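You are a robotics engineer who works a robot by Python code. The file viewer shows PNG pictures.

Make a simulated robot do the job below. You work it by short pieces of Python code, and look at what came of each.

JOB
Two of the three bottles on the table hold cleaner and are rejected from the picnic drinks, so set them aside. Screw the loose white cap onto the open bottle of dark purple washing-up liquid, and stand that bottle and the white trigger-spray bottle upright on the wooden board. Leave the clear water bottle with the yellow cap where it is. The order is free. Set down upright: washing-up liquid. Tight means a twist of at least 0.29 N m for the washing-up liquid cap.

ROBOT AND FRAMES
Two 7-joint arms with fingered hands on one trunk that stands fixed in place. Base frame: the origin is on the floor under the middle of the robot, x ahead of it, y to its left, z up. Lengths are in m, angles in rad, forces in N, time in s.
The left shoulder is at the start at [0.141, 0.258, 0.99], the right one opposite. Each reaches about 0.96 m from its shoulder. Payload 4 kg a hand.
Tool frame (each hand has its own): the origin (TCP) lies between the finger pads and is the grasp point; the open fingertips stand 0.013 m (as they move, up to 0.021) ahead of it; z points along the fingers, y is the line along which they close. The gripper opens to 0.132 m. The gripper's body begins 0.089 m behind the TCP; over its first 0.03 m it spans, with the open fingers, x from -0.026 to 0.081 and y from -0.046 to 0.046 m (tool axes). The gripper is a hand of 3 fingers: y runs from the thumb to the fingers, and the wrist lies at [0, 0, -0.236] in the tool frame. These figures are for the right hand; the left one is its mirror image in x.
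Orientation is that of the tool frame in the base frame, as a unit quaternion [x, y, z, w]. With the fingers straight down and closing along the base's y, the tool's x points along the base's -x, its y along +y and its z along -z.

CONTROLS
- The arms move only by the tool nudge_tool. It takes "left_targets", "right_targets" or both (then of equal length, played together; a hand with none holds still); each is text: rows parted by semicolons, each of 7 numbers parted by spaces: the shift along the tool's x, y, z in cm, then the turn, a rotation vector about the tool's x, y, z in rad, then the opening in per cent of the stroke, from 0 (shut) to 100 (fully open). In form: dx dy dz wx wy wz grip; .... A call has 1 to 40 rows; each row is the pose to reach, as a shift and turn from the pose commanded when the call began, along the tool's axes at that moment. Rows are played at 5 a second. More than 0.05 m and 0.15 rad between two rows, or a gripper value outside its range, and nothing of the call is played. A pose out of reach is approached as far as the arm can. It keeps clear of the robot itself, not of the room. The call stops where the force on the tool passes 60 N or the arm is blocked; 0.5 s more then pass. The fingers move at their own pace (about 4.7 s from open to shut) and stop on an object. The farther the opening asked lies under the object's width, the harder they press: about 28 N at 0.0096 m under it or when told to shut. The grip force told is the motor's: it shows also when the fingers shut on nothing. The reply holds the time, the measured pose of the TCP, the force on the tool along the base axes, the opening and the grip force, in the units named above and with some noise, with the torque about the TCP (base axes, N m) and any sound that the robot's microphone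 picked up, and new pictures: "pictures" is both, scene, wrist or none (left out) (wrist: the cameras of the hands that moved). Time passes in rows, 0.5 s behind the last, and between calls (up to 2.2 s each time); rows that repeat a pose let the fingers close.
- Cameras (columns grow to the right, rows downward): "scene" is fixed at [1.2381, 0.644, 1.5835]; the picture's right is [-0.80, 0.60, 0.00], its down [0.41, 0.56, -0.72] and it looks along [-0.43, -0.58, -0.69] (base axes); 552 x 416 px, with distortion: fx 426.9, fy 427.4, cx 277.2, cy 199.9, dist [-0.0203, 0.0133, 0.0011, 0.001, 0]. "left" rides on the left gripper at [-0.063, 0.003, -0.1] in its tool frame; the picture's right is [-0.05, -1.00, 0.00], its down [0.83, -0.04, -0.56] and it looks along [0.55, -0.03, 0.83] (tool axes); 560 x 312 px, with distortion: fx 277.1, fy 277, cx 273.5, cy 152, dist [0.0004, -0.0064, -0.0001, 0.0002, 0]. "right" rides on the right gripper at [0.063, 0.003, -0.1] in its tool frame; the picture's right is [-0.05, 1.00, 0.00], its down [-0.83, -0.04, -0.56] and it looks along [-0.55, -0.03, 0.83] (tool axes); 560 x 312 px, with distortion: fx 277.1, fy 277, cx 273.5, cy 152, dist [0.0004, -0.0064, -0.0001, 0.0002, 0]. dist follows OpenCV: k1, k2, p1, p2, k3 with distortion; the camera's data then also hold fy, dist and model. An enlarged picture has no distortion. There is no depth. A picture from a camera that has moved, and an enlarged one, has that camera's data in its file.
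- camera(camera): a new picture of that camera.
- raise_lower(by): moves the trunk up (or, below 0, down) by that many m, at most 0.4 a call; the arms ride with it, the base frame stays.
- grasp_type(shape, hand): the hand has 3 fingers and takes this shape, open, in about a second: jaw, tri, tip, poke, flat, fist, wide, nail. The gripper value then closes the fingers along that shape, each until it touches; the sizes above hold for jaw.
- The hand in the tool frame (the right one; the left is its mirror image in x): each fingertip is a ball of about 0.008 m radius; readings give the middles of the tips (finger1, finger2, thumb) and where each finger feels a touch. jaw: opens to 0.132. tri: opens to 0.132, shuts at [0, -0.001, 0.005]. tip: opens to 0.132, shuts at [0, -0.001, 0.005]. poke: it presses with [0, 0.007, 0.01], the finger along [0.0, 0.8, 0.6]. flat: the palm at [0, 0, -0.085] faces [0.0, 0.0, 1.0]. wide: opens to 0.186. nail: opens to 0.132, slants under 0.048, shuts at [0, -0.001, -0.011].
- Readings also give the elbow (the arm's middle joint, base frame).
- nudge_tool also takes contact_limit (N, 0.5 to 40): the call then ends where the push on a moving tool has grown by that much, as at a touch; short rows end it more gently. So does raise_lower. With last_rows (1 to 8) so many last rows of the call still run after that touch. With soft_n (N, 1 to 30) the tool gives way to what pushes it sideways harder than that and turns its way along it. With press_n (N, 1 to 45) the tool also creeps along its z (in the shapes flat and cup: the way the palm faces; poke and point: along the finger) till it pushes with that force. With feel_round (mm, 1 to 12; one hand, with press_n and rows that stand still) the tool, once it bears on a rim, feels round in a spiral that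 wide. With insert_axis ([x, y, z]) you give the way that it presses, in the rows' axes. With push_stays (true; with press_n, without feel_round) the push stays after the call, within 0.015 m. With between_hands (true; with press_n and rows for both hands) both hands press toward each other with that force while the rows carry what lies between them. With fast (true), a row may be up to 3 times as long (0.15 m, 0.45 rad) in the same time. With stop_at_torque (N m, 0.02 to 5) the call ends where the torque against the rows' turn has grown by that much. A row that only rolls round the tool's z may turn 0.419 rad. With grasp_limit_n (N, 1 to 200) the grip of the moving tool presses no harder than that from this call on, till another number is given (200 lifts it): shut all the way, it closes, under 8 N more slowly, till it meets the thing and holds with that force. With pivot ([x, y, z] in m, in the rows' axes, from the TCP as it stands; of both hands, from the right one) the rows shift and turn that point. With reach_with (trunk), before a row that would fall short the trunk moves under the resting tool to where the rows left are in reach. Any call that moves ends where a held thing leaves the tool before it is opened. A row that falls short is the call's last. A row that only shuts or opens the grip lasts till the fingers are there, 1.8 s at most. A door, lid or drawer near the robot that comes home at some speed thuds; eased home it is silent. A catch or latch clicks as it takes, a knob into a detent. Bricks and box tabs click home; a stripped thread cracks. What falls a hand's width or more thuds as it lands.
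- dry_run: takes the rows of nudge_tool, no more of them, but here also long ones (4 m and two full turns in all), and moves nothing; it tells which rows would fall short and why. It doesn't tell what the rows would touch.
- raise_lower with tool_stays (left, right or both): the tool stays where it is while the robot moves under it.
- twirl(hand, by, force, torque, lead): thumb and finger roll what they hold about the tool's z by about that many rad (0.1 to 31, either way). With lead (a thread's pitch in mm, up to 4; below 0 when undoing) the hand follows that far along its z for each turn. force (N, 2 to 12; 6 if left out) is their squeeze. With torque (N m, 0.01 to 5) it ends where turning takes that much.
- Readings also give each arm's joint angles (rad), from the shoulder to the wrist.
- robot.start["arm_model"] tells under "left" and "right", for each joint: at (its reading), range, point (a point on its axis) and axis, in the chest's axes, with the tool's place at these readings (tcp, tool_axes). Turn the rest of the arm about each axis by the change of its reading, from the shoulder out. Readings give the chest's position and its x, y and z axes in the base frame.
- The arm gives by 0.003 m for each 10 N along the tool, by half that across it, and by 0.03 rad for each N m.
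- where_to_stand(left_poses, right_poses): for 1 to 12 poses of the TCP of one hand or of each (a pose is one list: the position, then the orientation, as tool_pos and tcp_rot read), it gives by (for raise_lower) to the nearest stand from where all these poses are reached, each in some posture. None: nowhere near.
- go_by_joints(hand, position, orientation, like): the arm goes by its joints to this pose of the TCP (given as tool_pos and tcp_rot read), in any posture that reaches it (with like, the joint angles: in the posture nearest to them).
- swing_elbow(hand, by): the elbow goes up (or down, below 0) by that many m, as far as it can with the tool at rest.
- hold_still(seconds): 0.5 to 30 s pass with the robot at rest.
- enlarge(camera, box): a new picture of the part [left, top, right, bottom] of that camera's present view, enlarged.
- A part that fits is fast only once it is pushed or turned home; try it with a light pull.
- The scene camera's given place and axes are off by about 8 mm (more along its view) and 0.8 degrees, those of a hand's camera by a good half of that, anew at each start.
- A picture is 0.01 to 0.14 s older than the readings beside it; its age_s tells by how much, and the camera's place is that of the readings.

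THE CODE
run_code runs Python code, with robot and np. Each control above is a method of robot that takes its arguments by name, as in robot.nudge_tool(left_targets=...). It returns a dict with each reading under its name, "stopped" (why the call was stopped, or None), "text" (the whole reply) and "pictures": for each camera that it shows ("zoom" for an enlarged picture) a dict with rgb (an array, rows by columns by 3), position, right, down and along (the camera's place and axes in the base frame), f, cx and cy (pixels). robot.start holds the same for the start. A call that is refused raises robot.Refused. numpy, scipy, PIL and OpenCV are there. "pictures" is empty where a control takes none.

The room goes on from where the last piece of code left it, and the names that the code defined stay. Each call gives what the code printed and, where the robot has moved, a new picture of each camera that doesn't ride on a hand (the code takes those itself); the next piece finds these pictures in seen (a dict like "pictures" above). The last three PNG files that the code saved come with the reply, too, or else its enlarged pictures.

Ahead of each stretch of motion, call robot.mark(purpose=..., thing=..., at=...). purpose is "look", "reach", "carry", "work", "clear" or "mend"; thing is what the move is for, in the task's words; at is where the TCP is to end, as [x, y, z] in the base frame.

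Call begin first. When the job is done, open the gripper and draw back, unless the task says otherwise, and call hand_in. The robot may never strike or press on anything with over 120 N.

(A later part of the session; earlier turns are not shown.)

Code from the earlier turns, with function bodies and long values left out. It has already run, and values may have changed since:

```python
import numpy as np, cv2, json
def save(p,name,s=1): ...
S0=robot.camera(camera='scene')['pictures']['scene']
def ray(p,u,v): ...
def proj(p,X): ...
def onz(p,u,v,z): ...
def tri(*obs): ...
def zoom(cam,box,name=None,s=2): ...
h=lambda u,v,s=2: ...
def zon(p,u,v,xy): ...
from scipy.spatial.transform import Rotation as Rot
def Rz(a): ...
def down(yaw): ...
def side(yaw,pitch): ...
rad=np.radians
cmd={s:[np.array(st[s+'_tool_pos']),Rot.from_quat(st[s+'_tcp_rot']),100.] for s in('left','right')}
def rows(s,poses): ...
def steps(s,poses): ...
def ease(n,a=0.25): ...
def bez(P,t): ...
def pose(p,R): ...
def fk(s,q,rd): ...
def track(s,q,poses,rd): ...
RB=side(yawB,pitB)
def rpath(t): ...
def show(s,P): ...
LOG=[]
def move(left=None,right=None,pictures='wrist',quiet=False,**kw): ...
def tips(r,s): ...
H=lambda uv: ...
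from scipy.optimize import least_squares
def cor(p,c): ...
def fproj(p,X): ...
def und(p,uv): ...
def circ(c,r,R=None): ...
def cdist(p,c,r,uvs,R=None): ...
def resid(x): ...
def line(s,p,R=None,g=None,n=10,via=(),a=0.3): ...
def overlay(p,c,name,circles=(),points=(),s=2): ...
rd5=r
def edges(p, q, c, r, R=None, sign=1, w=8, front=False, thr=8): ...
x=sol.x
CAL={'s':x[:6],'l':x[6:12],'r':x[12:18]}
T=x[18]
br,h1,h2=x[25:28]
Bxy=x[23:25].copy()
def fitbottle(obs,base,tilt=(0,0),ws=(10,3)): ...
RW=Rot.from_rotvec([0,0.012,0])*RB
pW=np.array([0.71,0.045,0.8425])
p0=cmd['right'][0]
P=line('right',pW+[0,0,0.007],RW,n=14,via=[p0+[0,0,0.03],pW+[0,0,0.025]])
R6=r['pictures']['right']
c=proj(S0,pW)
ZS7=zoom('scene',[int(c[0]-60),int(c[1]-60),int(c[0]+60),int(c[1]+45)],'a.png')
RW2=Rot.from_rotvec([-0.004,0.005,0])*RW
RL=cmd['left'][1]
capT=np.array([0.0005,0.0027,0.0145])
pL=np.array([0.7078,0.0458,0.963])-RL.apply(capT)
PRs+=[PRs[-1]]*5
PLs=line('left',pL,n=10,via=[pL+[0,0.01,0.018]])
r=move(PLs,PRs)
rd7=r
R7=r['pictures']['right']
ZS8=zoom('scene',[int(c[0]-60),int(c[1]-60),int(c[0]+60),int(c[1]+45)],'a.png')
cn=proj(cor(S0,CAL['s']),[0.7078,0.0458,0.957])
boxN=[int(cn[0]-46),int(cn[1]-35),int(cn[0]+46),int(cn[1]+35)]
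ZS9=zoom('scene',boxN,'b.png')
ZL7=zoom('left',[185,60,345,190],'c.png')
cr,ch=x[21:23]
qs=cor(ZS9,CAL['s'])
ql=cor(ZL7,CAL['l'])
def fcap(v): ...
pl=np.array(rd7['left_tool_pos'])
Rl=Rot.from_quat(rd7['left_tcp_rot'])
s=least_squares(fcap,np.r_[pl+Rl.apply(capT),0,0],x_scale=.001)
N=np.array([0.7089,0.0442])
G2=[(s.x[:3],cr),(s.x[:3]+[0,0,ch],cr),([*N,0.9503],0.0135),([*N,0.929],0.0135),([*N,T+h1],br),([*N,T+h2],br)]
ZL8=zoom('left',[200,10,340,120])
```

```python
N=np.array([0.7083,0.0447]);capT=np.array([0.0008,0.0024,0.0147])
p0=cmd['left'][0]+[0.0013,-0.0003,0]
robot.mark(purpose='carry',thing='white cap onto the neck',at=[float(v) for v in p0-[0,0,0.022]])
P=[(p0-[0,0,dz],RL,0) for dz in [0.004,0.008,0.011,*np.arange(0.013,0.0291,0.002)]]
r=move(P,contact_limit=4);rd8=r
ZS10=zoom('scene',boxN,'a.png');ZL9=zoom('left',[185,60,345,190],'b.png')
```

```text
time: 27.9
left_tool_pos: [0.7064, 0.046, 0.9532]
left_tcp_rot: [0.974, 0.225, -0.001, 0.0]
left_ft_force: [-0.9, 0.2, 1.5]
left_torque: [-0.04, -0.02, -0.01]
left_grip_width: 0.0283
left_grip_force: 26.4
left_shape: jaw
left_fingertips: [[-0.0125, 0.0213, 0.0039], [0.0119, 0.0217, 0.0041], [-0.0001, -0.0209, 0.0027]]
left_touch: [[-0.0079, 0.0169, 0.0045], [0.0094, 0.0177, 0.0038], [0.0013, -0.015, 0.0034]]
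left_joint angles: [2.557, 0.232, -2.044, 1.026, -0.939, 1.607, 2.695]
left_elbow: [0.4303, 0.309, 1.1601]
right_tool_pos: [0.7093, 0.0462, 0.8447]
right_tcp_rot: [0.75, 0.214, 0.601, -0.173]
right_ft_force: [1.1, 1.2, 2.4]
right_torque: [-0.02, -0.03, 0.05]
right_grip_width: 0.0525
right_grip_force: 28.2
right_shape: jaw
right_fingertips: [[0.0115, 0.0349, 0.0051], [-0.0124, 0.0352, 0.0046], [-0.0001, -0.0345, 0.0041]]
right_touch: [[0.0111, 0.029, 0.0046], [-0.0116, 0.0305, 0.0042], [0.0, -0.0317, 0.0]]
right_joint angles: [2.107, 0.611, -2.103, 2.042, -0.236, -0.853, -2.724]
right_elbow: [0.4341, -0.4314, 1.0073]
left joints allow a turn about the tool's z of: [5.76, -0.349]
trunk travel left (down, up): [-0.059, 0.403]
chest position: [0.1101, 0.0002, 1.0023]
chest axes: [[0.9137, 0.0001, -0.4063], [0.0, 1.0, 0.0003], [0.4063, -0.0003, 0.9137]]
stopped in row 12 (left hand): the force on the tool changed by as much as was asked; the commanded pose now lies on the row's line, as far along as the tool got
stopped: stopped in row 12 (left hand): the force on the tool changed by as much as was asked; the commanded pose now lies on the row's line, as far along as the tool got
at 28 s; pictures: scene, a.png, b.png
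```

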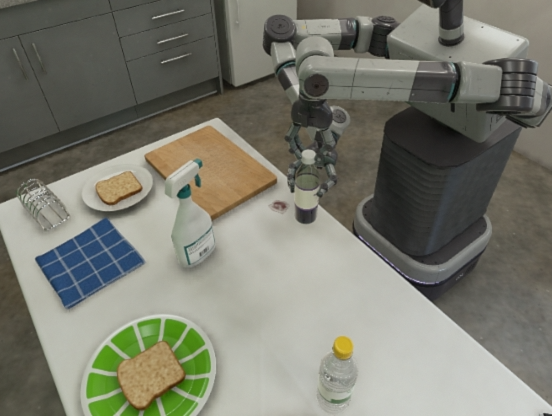

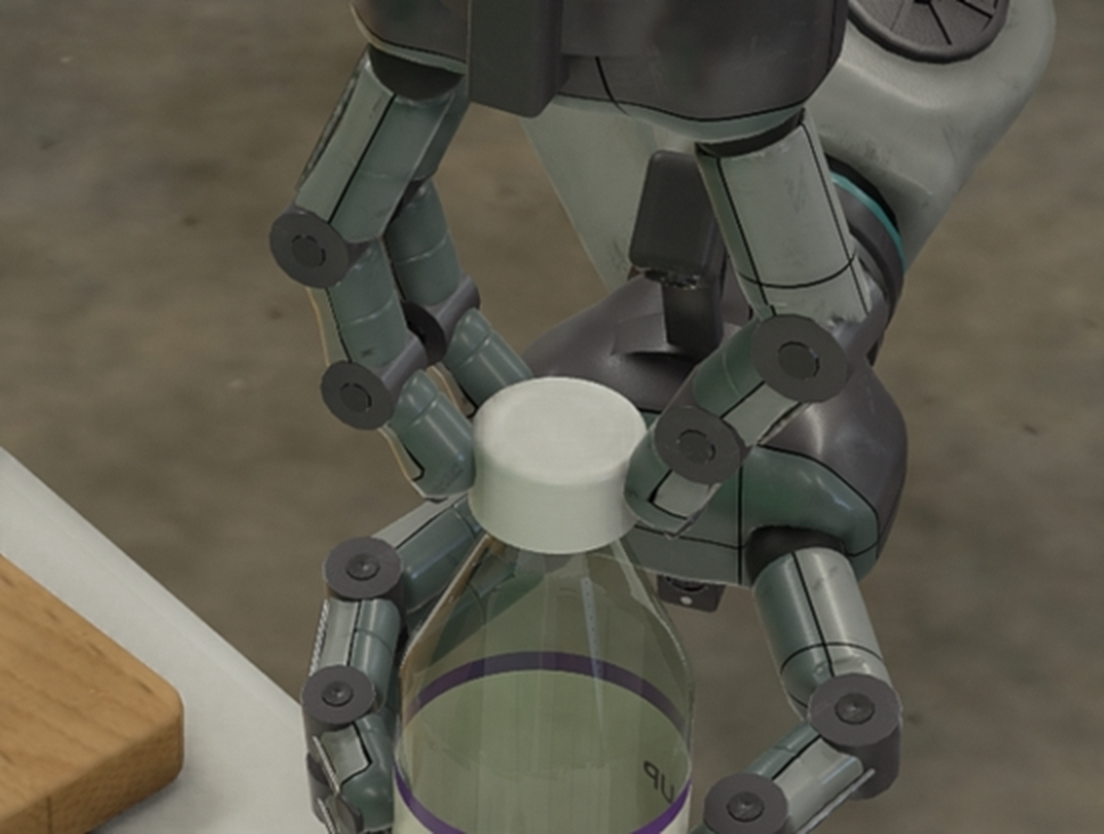

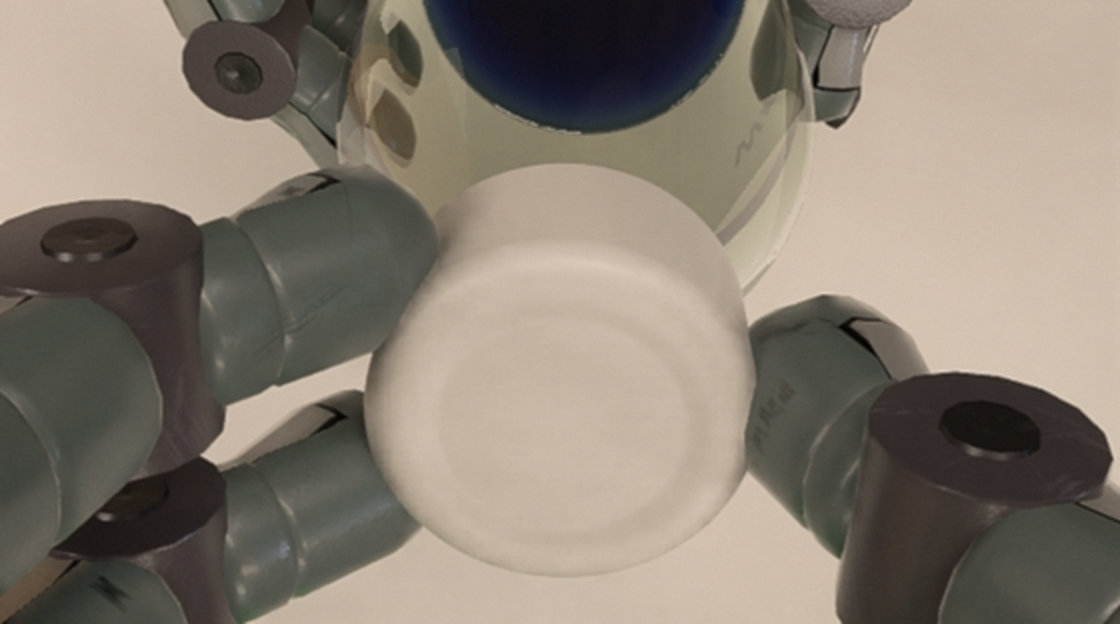

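```python
robot.mark(purpose='work',thing='white cap: screw it clockwise onto the washing-up liquid bottle',at=[0.7083,0.0447,0.950])
inc=[0.08,0.16,0.24]+[0.28]*11+[0.22,0.16,0.12]+[0.08]*19
ang=np.cumsum(inc);print(len(ang),ang[-1])
def turn(ang,**kw):
    r=robot.nudge_tool(left_targets='; '.join('0 0 0 0 0 %.4f 0'%a for a in ang),pivot=[0.0008,0.0023,0.0],pictures='wrist',**kw)
    LOG.append(r);print(r['text'])
    cmd['left']=[np.array(r['left_tool_pos']),Rot.from_quat(r['left_tcp_rot']),0]
    return r
r=turn(ang,press_n=4,stop_at_torque=0.25);rd9=r
ZS11=zoom('scene',boxN,'a.png');save(r['pictures']['left'],'l.png',2)
R9=robot.camera(camera='right')['pictures']['right'];save(R9,'r.png',2)
```

```text
36 5.580000000000003
time: 35.6
left_tool_pos: [0.7038, 0.0455, 0.9473]
left_tcp_rot: [0.839, 0.544, 0.002, 0.0]
left_ft_force: [-0.5, -1.0, 3.4]
left_torque: [-0.07, 0.0, -0.01]
left_grip_width: 0.0294
left_grip_force: 28.1
left_shape: jaw
left_fingertips: [[-0.0125, 0.0213, 0.0039], [0.0119, 0.0217, 0.0041], [-0.0001, -0.0209, 0.0027]]
left_touch: [[-0.0083, 0.0165, 0.0046], [0.0092, 0.0189, 0.0037], [0.0014, -0.015, 0.0026]]
left_joint angles: [2.299, 0.272, -1.555, 1.009, -1.37, 1.81, -2.8]
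left_elbow: [0.4587, 0.3213, 1.0967]
right_tool_pos: [0.7089, 0.0462, 0.8447]
right_tcp_rot: [0.75, 0.214, 0.601, -0.172]
right_ft_force: [0.2, 1.2, 1.2]
right_torque: [0.02, 0.02, -0.05]
right_grip_width: 0.0527
right_grip_force: 28.0
right_shape: jaw
right_fingertips: [[0.0115, 0.0349, 0.0051], [-0.0121, 0.034, 0.0045], [-0.0007, -0.036, 0.0042]]
right_touch: [[0.0109, 0.0293, 0.0041], [-0.0124, 0.03, 0.0038], [-0.0002, -0.0305, 0.0011]]
right_joint angles: [2.107, 0.611, -2.103, 2.044, -0.234, -0.855, -2.726]
right_elbow: [0.4341, -0.4314, 1.0073]
left joints allow a turn about the tool's z of: [0.175, -5.934]
trunk travel left (down, up): [-0.059, 0.403]
chest position: [0.11, 0.0001, 1.0024]
chest axes: [[0.9138, 0.0001, -0.4061], [0.0, 1.0, 0.0004], [0.4061, -0.0004, 0.9138]]
at 36 s; pictures: scene, a.png, l.png, r.png
```

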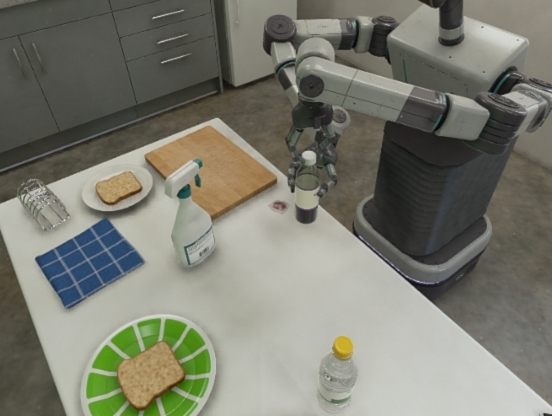

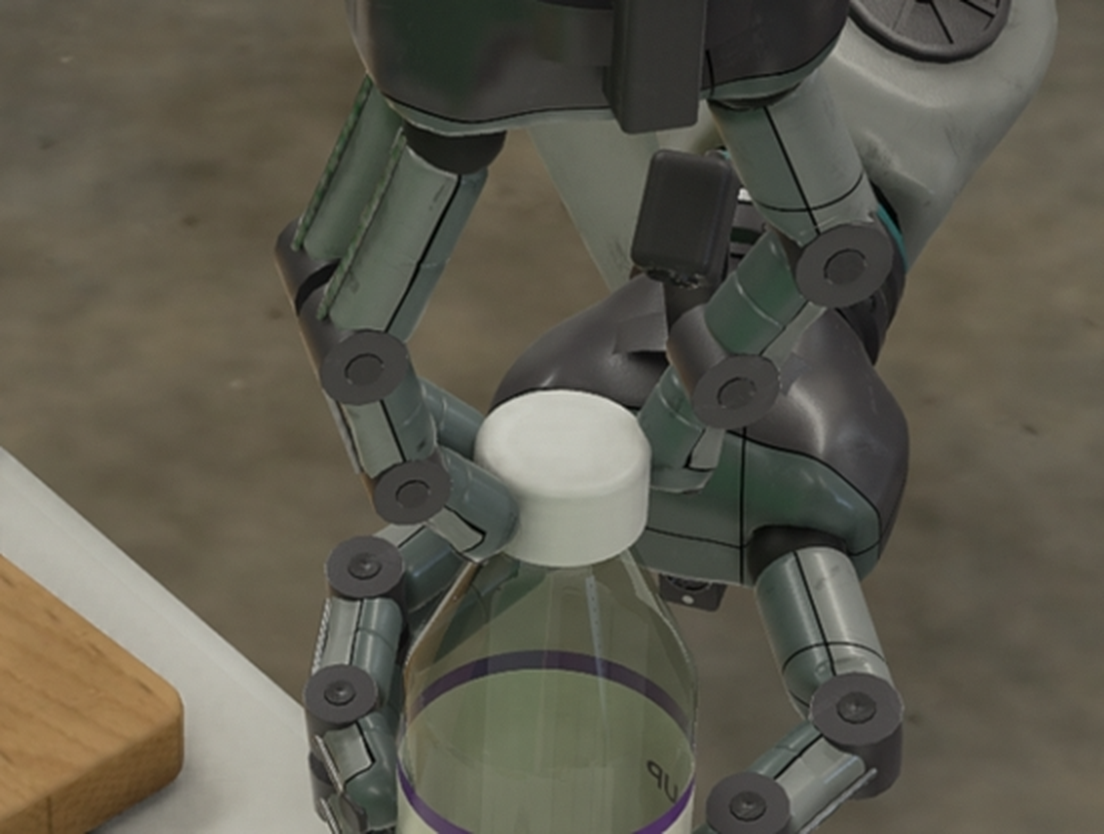

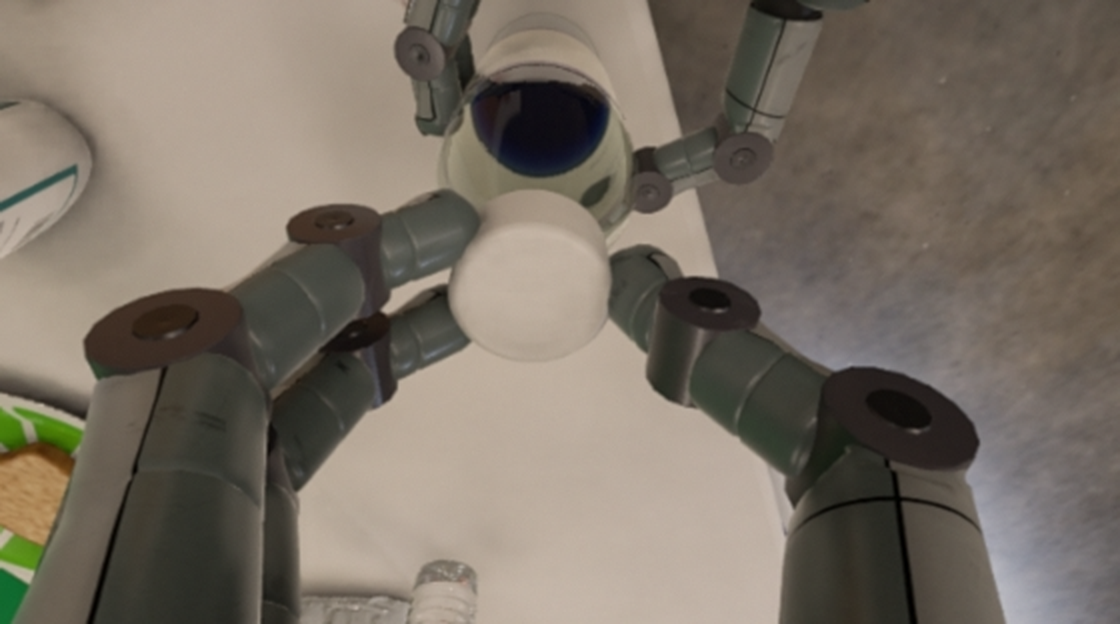

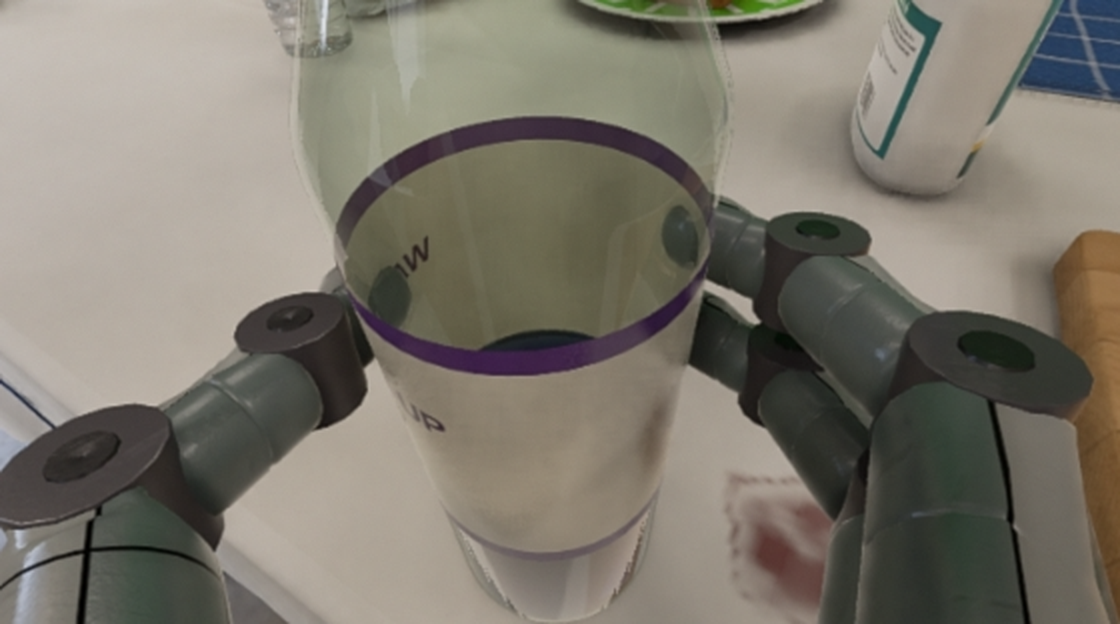

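```python
robot.mark(purpose='work',thing='white cap: new grip to go on screwing',at=[0.7083,0.0447,0.948])
back=-3.14*ease(11,0.25)
print(np.diff(back))
rw=['0 0 -0.1 0 0 0 37']+['0 0 -0.1 0 0 %.4f 37'%a for a in back]
r=robot.nudge_tool(left_targets='; '.join(rw),pivot=[0.0008,0.0023,0.0],pictures='wrist');print(r['text'])
ZS12=zoom('scene',boxN,'a.png');L10=r['pictures']['left'];save(L10,'l.png',2)
```

```text
[-0.2076 -0.3417 -0.3806 -0.3806 -0.3806 -0.3806 -0.3806 -0.3417 -0.2076
 -0.0692]
time: 39.2
left_tool_pos: [0.7097, 0.0435, 0.9484]
left_tcp_rot: [-0.546, 0.838, 0.0, 0.0]
left_ft_force: [0.2, -0.6, 0.3]
left_torque: [0.02, -0.01, -0.03]
left_grip_width: 0.0501
left_grip_force: 0.0
left_shape: jaw
left_fingertips: [[-0.0119, 0.033, 0.0059], [0.0119, 0.033, 0.005], [-0.0001, -0.0324, 0.0035]]
left_joint angles: [2.358, 0.258, -1.689, 0.983, -1.258, 1.752, 0.314]
left_elbow: [0.4543, 0.3114, 1.112]
right_tool_pos: [0.7089, 0.0461, 0.8447]
right_tcp_rot: [0.75, 0.215, 0.601, -0.173]
right_ft_force: [0.2, -0.2, 2.2]
right_torque: [-0.02, -0.04, 0.0]
right_grip_width: 0.0527
right_grip_force: 28.2
right_shape: jaw
right_fingertips: [[0.012, 0.0332, 0.0055], [-0.0121, 0.034, 0.0045], [-0.0007, -0.036, 0.0042]]
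right_touch: [[0.0113, 0.0291, 0.0035], [-0.0119, 0.0296, 0.0041], [0.0003, -0.0321, 0.001]]
right_joint angles: [2.101, 0.609, -2.105, 2.04, -0.239, -0.852, -2.723]
right_elbow: [0.4347, -0.4302, 1.0102]
left joints allow a turn about the tool's z of: [3.316, -2.793]
trunk travel left (down, up): [-0.059, 0.403]
chest position: [0.1094, -0.0004, 1.0058]
chest axes: [[0.9148, 0.0001, -0.404], [0.0, 1.0, 0.0004], [0.404, -0.0003, 0.9148]]
at 39 s; pictures: scene, a.png, l.png
```

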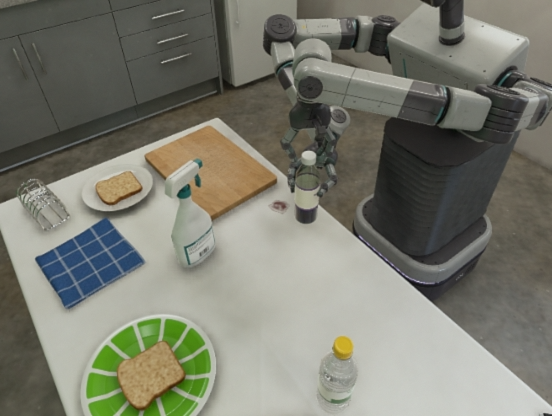

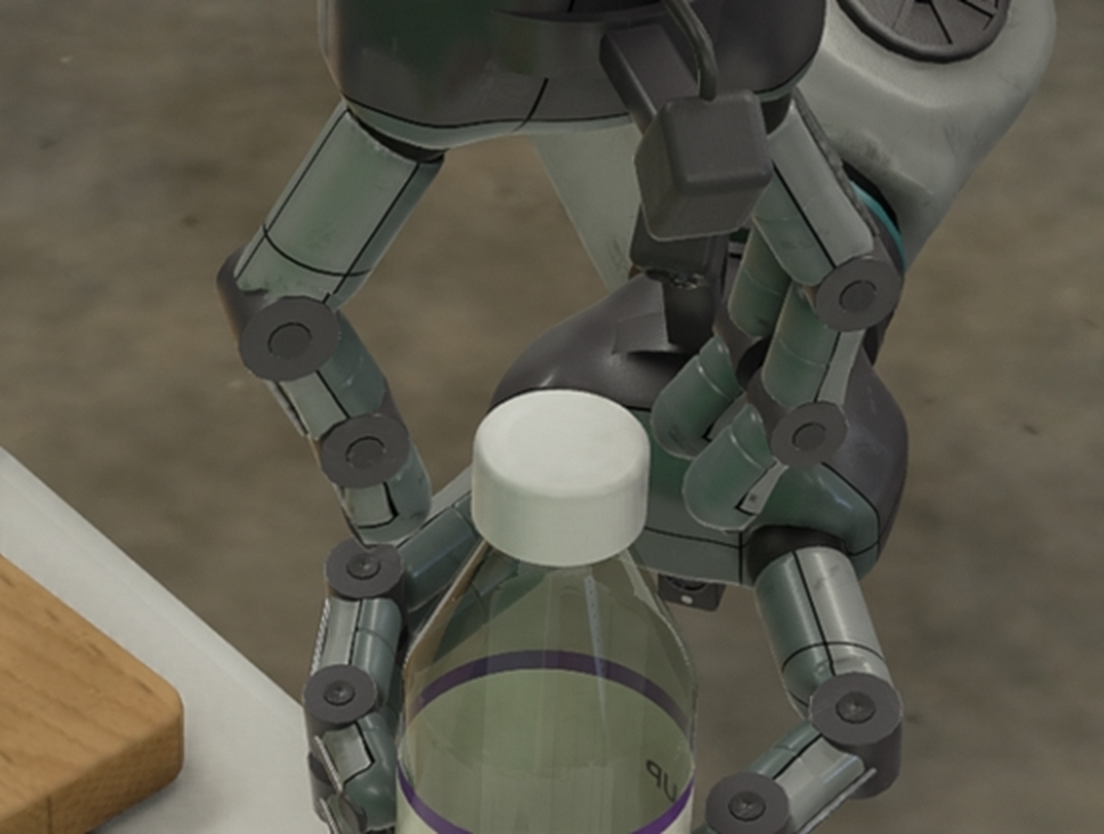

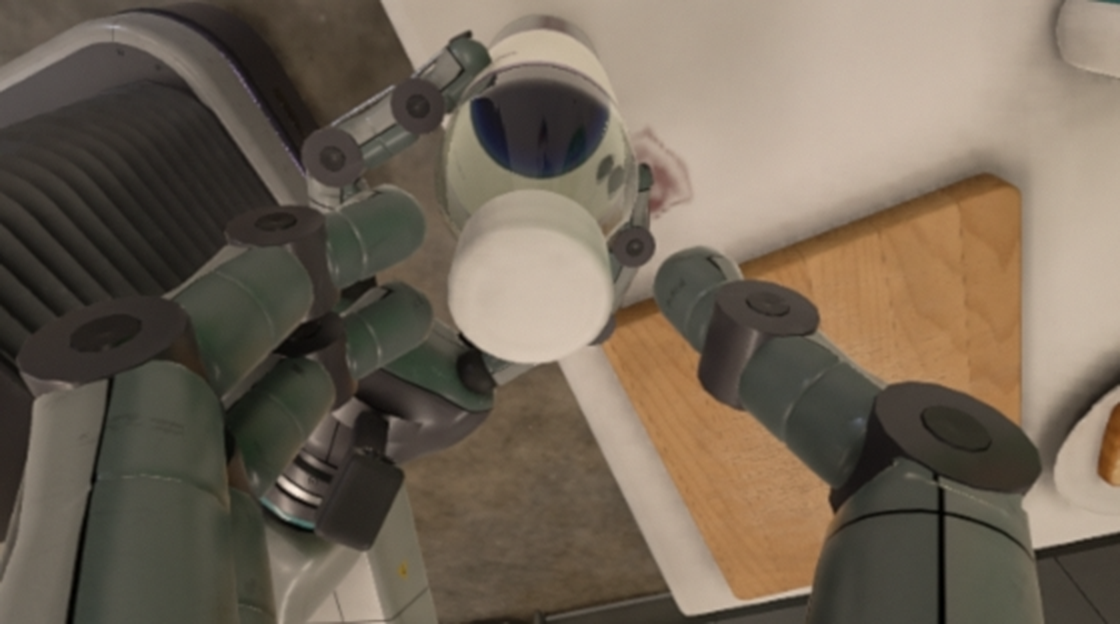

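```python
robot.mark(purpose='work',thing='white cap: turn it tight',at=[0.7083,0.0447,0.947])
r=robot.nudge_tool(left_targets='0 0 0 0 0 0 0');print(r['left_grip_width'],r['left_grip_force'],r['left_torque'],r['left_ft_force'],r.get('left_touch'))
ang=np.arange(1,41)*0.07
r=robot.nudge_tool(left_targets='; '.join('0 0 %.4f 0 0 %.4f 0'%(a*0.055,a) for a in ang),pivot=[0.0008,0.0023,0.0],stop_at_torque=0.33,pictures='wrist');print(r['text']);rd11=r
ZS13=zoom('scene',boxN,'a.png');save(r['pictures']['left'],'l.png',2)
R11=robot.camera(camera='right')['pictures']['right'];save(R11,'r.png',2)
```

```text
0.0278 19.5 [0.0, 0.02, 0.04] [-0.3, 0.8, 0.0] [[-0.0081, 0.0172, 0.0053], [0.0083, 0.0183, 0.0055], [0.0012, -0.0149, 0.003]]
time: 44.6
left_tool_pos: [0.7088, 0.0433, 0.9456]
left_tcp_rot: [-0.252, 0.968, 0.001, -0.004]
left_ft_force: [0.3, -0.2, 0.3]
left_torque: [0.04, 0.09, 0.24]
left_grip_width: 0.0277
left_grip_force: 28.5
left_shape: jaw
left_fingertips: [[-0.0124, 0.0213, 0.0043], [0.0113, 0.0224, 0.0044], [0.0006, -0.0205, 0.0021]]
left_touch: [[-0.0089, 0.0161, 0.0046], [0.0092, 0.0166, 0.0047], [-0.0008, -0.0146, 0.003]]
left_joint angles: [2.332, 0.257, -1.644, 0.977, -1.295, 1.773, -0.326]
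left_elbow: [0.4569, 0.3153, 1.1042]
right_tool_pos: [0.7103, 0.0448, 0.8447]
right_tcp_rot: [0.753, 0.207, 0.601, -0.167]
right_ft_force: [1.0, 0.6, 0.2]
right_torque: [0.0, 0.03, -0.23]
right_grip_width: 0.0528
right_grip_force: 27.7
right_shape: jaw
right_fingertips: [[0.012, 0.0326, 0.0052], [-0.0121, 0.034, 0.0045], [-0.0007, -0.036, 0.0042]]
right_touch: [[0.0107, 0.0273, 0.0044], [-0.0121, 0.0289, 0.0048], [-0.0002, -0.0312, -0.0001]]
right_joint angles: [2.103, 0.602, -2.105, 2.044, -0.222, -0.878, -2.724]
right_elbow: [0.4327, -0.4283, 1.0121]
left joints allow a turn about the tool's z of: [2.618, -3.316]
trunk travel left (down, up): [-0.06, 0.402]
chest position: [0.1095, -0.0003, 1.0058]
chest axes: [[0.9147, 0.0001, -0.4041], [0.0, 1.0, 0.0003], [0.4041, -0.0002, 0.9147]]
stopped in row 10 (left hand): the torque grew by the amount asked; the commanded pose is now the measured one
at 45 s; pictures: scene, a.png, l.png, r.png
```

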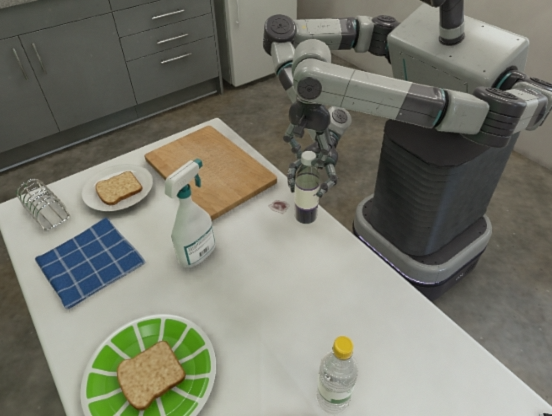

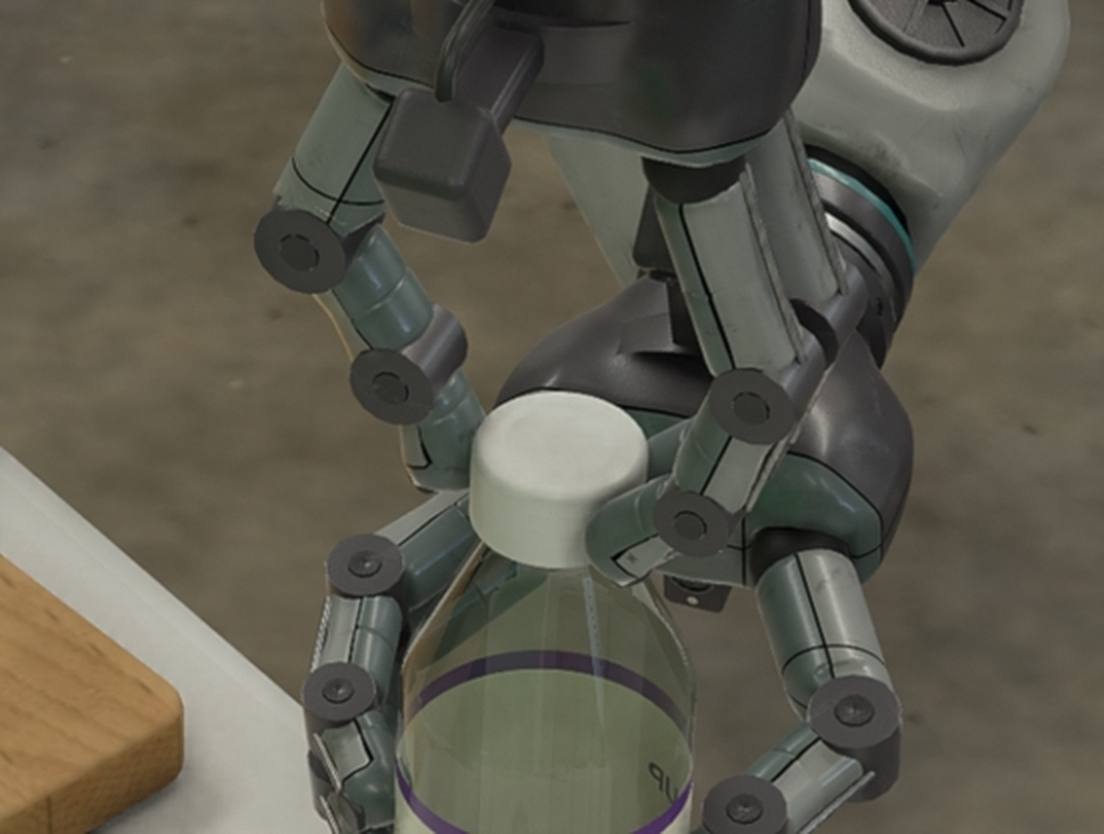

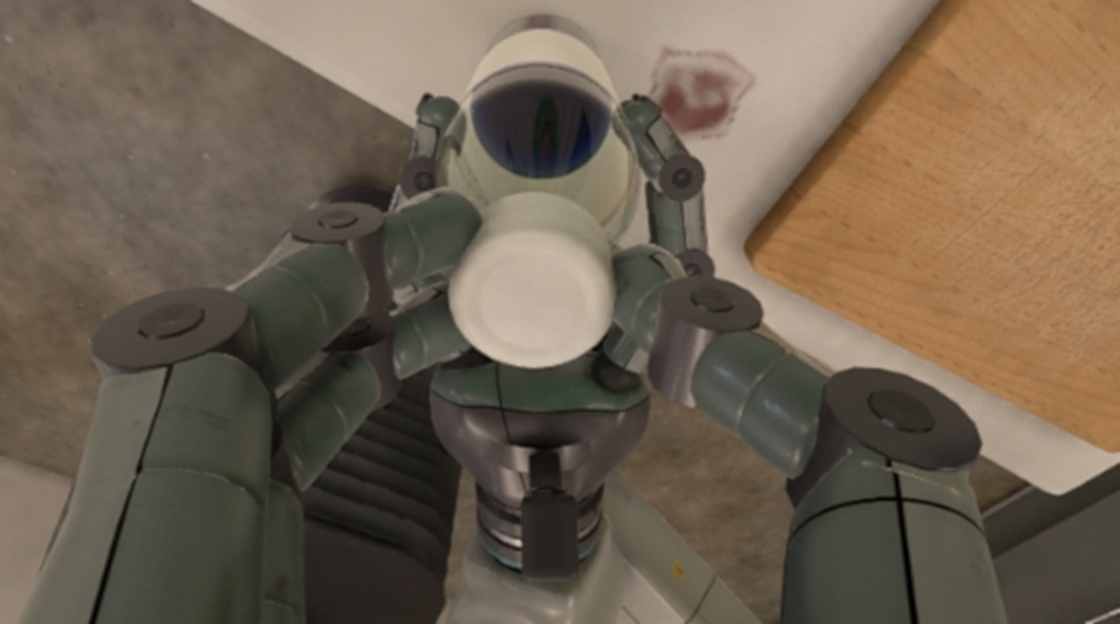

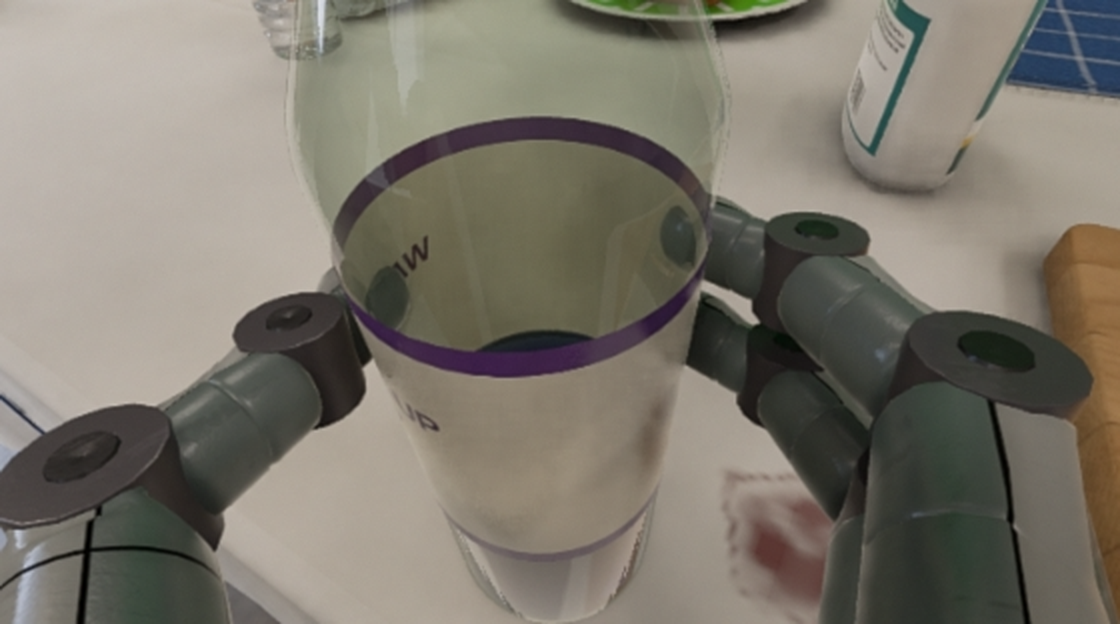

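```python
robot.mark(purpose='work',thing='white cap: last twist to tight',at=[0.7088,0.0433,0.9456])
ang=np.arange(1,5)*0.02
r=robot.nudge_tool(left_targets='; '.join('0 0 0 0 0 %.4f 0'%a for a in ang),pivot=[0.0008,0.0020,0.0],stop_at_torque=0.22);print(r['text']);rd12=r
ZS14=zoom('scene',boxN,'a.png')
R12=robot.camera(camera='right')['pictures']['right'];save(R12,'r.png',2)
```

```text
time: 45.9
left_tool_pos: [0.7087, 0.0435, 0.9456]
left_tcp_rot: [-0.214, 0.977, 0.0, -0.002]
left_ft_force: [-1.1, -0.5, -0.2]
left_torque: [0.06, 0.09, 0.4]
left_grip_width: 0.0276
left_grip_force: 28.3
left_shape: jaw
left_fingertips: [[-0.0124, 0.0213, 0.0043], [0.0117, 0.0212, 0.0046], [0.0006, -0.0205, 0.0021]]
left_touch: [[-0.01, 0.0162, 0.0046], [0.0088, 0.0172, 0.0049], [-0.0013, -0.0147, 0.003]]
left_joint angles: [2.33, 0.26, -1.637, 0.984, -1.3, 1.772, -0.4]
left_elbow: [0.4589, 0.3141, 1.1076]
right_tool_pos: [0.7107, 0.0445, 0.8448]
right_tcp_rot: [0.753, 0.207, 0.601, -0.167]
right_ft_force: [1.9, 0.4, -1.0]
right_torque: [-0.02, -0.01, -0.38]
right_grip_width: 0.0528
right_grip_force: 28.0
right_shape: jaw
right_fingertips: [[0.012, 0.0336, 0.0047], [-0.0121, 0.034, 0.0045], [-0.0007, -0.036, 0.0042]]
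right_touch: [[0.0107, 0.0275, 0.0037], [-0.0122, 0.0293, 0.0033], [0.0003, -0.0327, -0.0006]]
right_joint angles: [2.103, 0.6, -2.105, 2.044, -0.22, -0.883, -2.726]
right_elbow: [0.4371, -0.4293, 1.0146]
left joints allow a turn about the tool's z of: [2.443, -3.491]
trunk travel left (down, up): [-0.06, 0.402]
chest position: [0.1098, -0.0004, 1.0057]
chest axes: [[0.9146, 0.0002, -0.4044], [0.0, 1.0, 0.0004], [0.4044, -0.0004, 0.9146]]
at 46 s; pictures: scene, a.png, r.png
```

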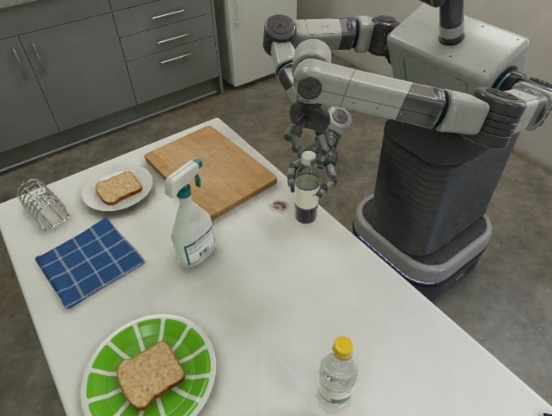

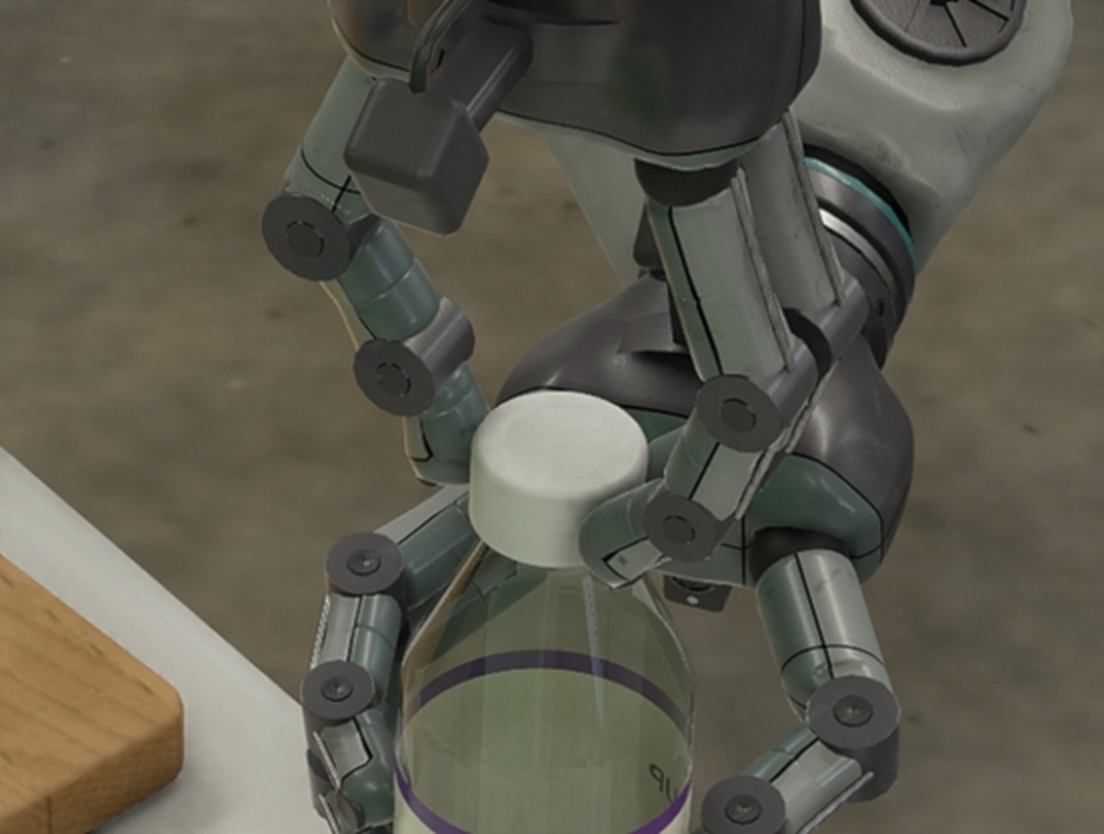

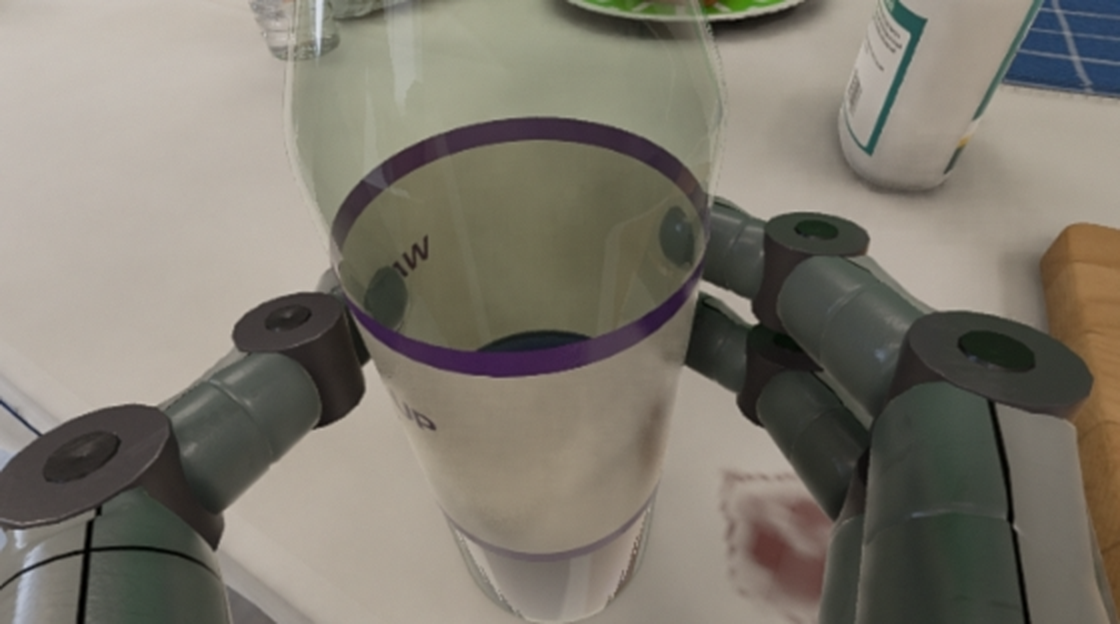

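```python
cmd['left']=[np.array(rd12['left_tool_pos']),Rot.from_quat(rd12['left_tcp_rot']),40]
p0=cmd['left'][0];endL=[0.60,0.23,1.04]
robot.mark(purpose='clear',thing='white cap, now tight',at=endL)
P=[(p0,cmd['left'][1],40)]+line('left',endL,g=75,n=11,via=[p0+[0,0,0.06],p0+[-0.01,0.03,0.09]])
d=robot.dry_run(left_targets=rows('left',P))['text'];print(steps('left',P),d)
assert d.startswith('every row')
r=move(P,quiet=True,pictures='none');print(r['left_tool_pos'],r['right_tool_pos'],r['right_tcp_rot'],r['right_ft_force'],r['right_torque'],[k for k in r if 'sound' in k])
assert not r['stopped']
ZS15=zoom('scene',[int(c[0]-60),int(c[1]-60),int(c[0]+60),int(c[1]+45)],'a.png');R13=robot.camera(camera='right')['pictures']['right']
b=fitbottle([(ZS15,'s'),(R13,'r')],[0.709,0.045,T]);rd13=r
BT=0.760
p0=cmd['right'][0];pP=np.array([0.82,-0.365,p0[2]+BT-T]);RP=Rz(rad(-32))*Rot.from_rotvec([-b[3],-b[4],0])*cmd['right'][1]
P=line('right',pP+[0,0,0.009],RP,n=20,via=[p0+[0,0,0.06],p0+[0.01,-0.08,0.08],pP+[-0.01,0.02,0.06]])
print(steps('right',P),robot.dry_run(right_targets=rows('right',P))['text']);print(np.array([q[0] for q in P])-[0,0,p0[2]])
```

```text
(np.float64(0.04581130965997756), 0.0) every row is in reach
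left fingertips at the last pose, as now bent (base frame): [[0.605, 0.256, 1.035], [0.583, 0.247, 1.035], [0.611, 0.213, 1.037]]
stopped: None
[0.6029, 0.2323, 1.0393] [0.7098, 0.0478, 0.8442] [0.752, 0.211, 0.6, -0.17] [0.8, -0.1, -1.2] [-0.03, -0.02, 0.0] []
n [(47, 23), (46, 16)] med res 0.1978461656329492 base [0.7064 0.0459 0.7418] tilt [ 0.0008 -0.    ] top [0.7064 0.0457 0.9498]
(np.float64(0.04778698863578971), 0.039893280897532205) every row is in reach
right fingertips at the last pose, as now bent (base frame): [[0.822, -0.398, 0.883], [0.818, -0.399, 0.859], [0.82, -0.329, 0.871]]
[[ 0.71    0.045   0.0014]
 [ 0.71    0.0447  0.0056]
 [ 0.7102  0.0435  0.0122]
 [ 0.7108  0.0402  0.0207]
 [ 0.7121  0.0327  0.0306]
 [ 0.715   0.0185  0.041 ]
 [ 0.7199 -0.0037  0.0503]
 [ 0.7267 -0.0327  0.0576]
 [ 0.7353 -0.0678  0.0629]
 [ 0.7456 -0.1081  0.0661]
 [ 0.7573 -0.1523  0.0673]
 [ 0.7699 -0.1983  0.0664]
 [ 0.7828 -0.2442  0.0634]
 [ 0.7952 -0.287   0.058 ]
 [ 0.8054 -0.3211  0.051 ]
 [ 0.8124 -0.3433  0.0437]
 [ 0.8166 -0.356   0.0369]
 [ 0.8188 -0.3621  0.0315]
 [ 0.8197 -0.3645  0.028 ]
 [ 0.82   -0.365   0.0268]]
at 50 s; pictures: scene, a.png
```

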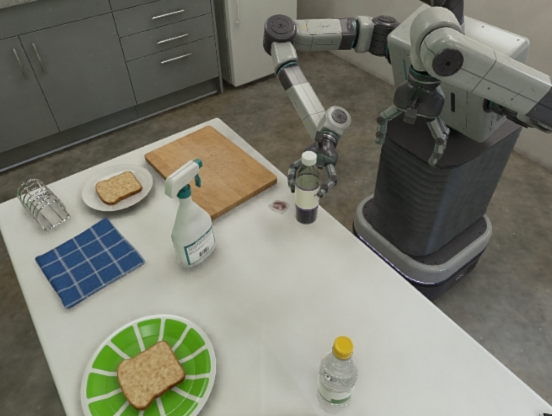

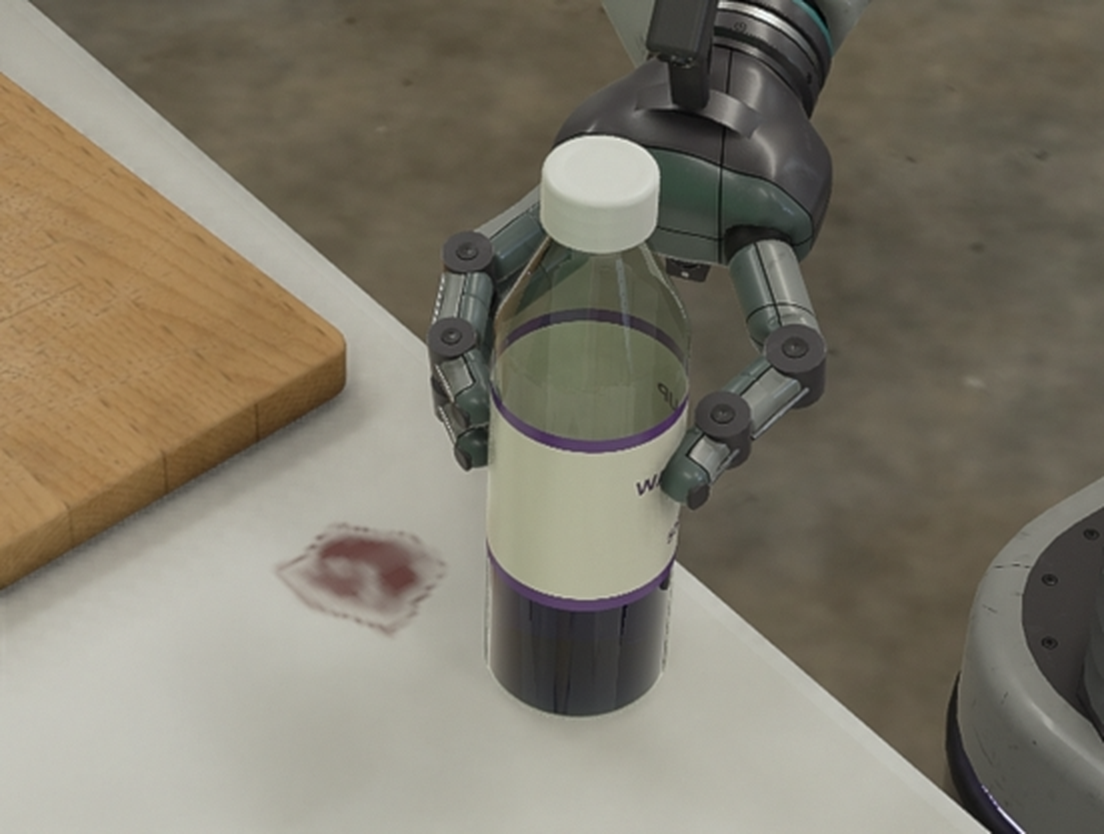

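```python
robot.mark(purpose='carry',thing='capped washing-up liquid bottle onto the wooden board',at=[float(v) for v in pP])
r=move(right=P,quiet=True,pictures='none');print(r['right_tool_pos'],r['right_ft_force'],r['right_grip_width'])
assert not r['stopped']
p0=cmd['right'][0]
r=move(right=[(p0-[0,0,dz],RP,0) for dz in np.arange(0.003,0.0151,0.002)],contact_limit=3);rd14=r
R14=r['pictures']['right'];save(R14,'r.png',2)
c2=proj(cor(S0,CAL['s']),pP);boxP=[int(c2[0]-60),int(c2[1]-45),int(c2[0]+60),int(c2[1]+55)]
ZS16=zoom('scene',boxP,'a.png')
b=fitbottle([(ZS16,'s'),(R14,'r')],np.array(r['right_tool_pos'])-[0.003,0,0.1025])
```

```text
stopped: None
[0.8157, -0.3644, 0.8712] [-0.1, -0.2, -1.7] 0.0527
time: 55.8
left_tool_pos: [0.6035, 0.2314, 1.0398]
left_tcp_rot: [-0.208, 0.978, -0.001, -0.001]
left_ft_force: [0.2, 0.9, -0.3]
left_torque: [0.03, 0.01, -0.02]
left_grip_width: 0.0967
left_grip_force: 0.1
left_shape: jaw
left_fingertips: [[-0.0122, 0.057, 0.0061], [0.0123, 0.057, 0.0065], [-0.0008, -0.0579, 0.0037]]
left_joint angles: [2.543, 0.798, -1.627, 1.442, -1.21, 1.957, -0.449]
left_elbow: [0.3632, 0.4785, 1.1268]
right_tool_pos: [0.8171, -0.364, 0.867]
right_tcp_rot: [0.781, -0.004, 0.624, 0.0]
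right_ft_force: [0.4, 0.3, 0.7]
right_torque: [-0.04, 0.01, 0.0]
right_grip_width: 0.0527
right_grip_force: 28.4
right_shape: jaw
right_fingertips: [[0.0122, 0.0332, 0.0048], [-0.0121, 0.034, 0.0045], [-0.0007, -0.036, 0.0042]]
right_touch: [[0.0108, 0.0284, 0.004], [-0.0118, 0.0289, 0.0042], [0.0, -0.0302, -0.0003]]
right_joint angles: [2.187, 1.243, -2.147, 1.909, -0.202, -0.654, -2.796]
right_elbow: [0.2751, -0.5724, 1.0049]
right joints allow a turn about the tool's z of: [6.283, -0.349]
trunk travel left (down, up): [-0.061, 0.401]
chest position: [0.1096, -0.0007, 1.0068]
chest axes: [[0.9155, 0.0002, -0.4023], [0.0, 1.0, 0.0004], [0.4023, -0.0004, 0.9155]]
stopped in row 4 (right hand): the force on the tool changed by as much as was asked; the commanded pose now lies on the row's line, as far along as the tool got
stopped: stopped in row 4 (right hand): the force on the tool changed by as much as was asked; the commanded pose now lies on the row's line, as far along as the tool got
n [(35, 15), (46, 16)] med res 0.29992521916154125 base [ 0.8133 -0.3618  0.7637] tilt [0.0057 0.0049] top [ 0.8143 -0.363   0.9717]
at 56 s; pictures: scene, r.png, a.png
```

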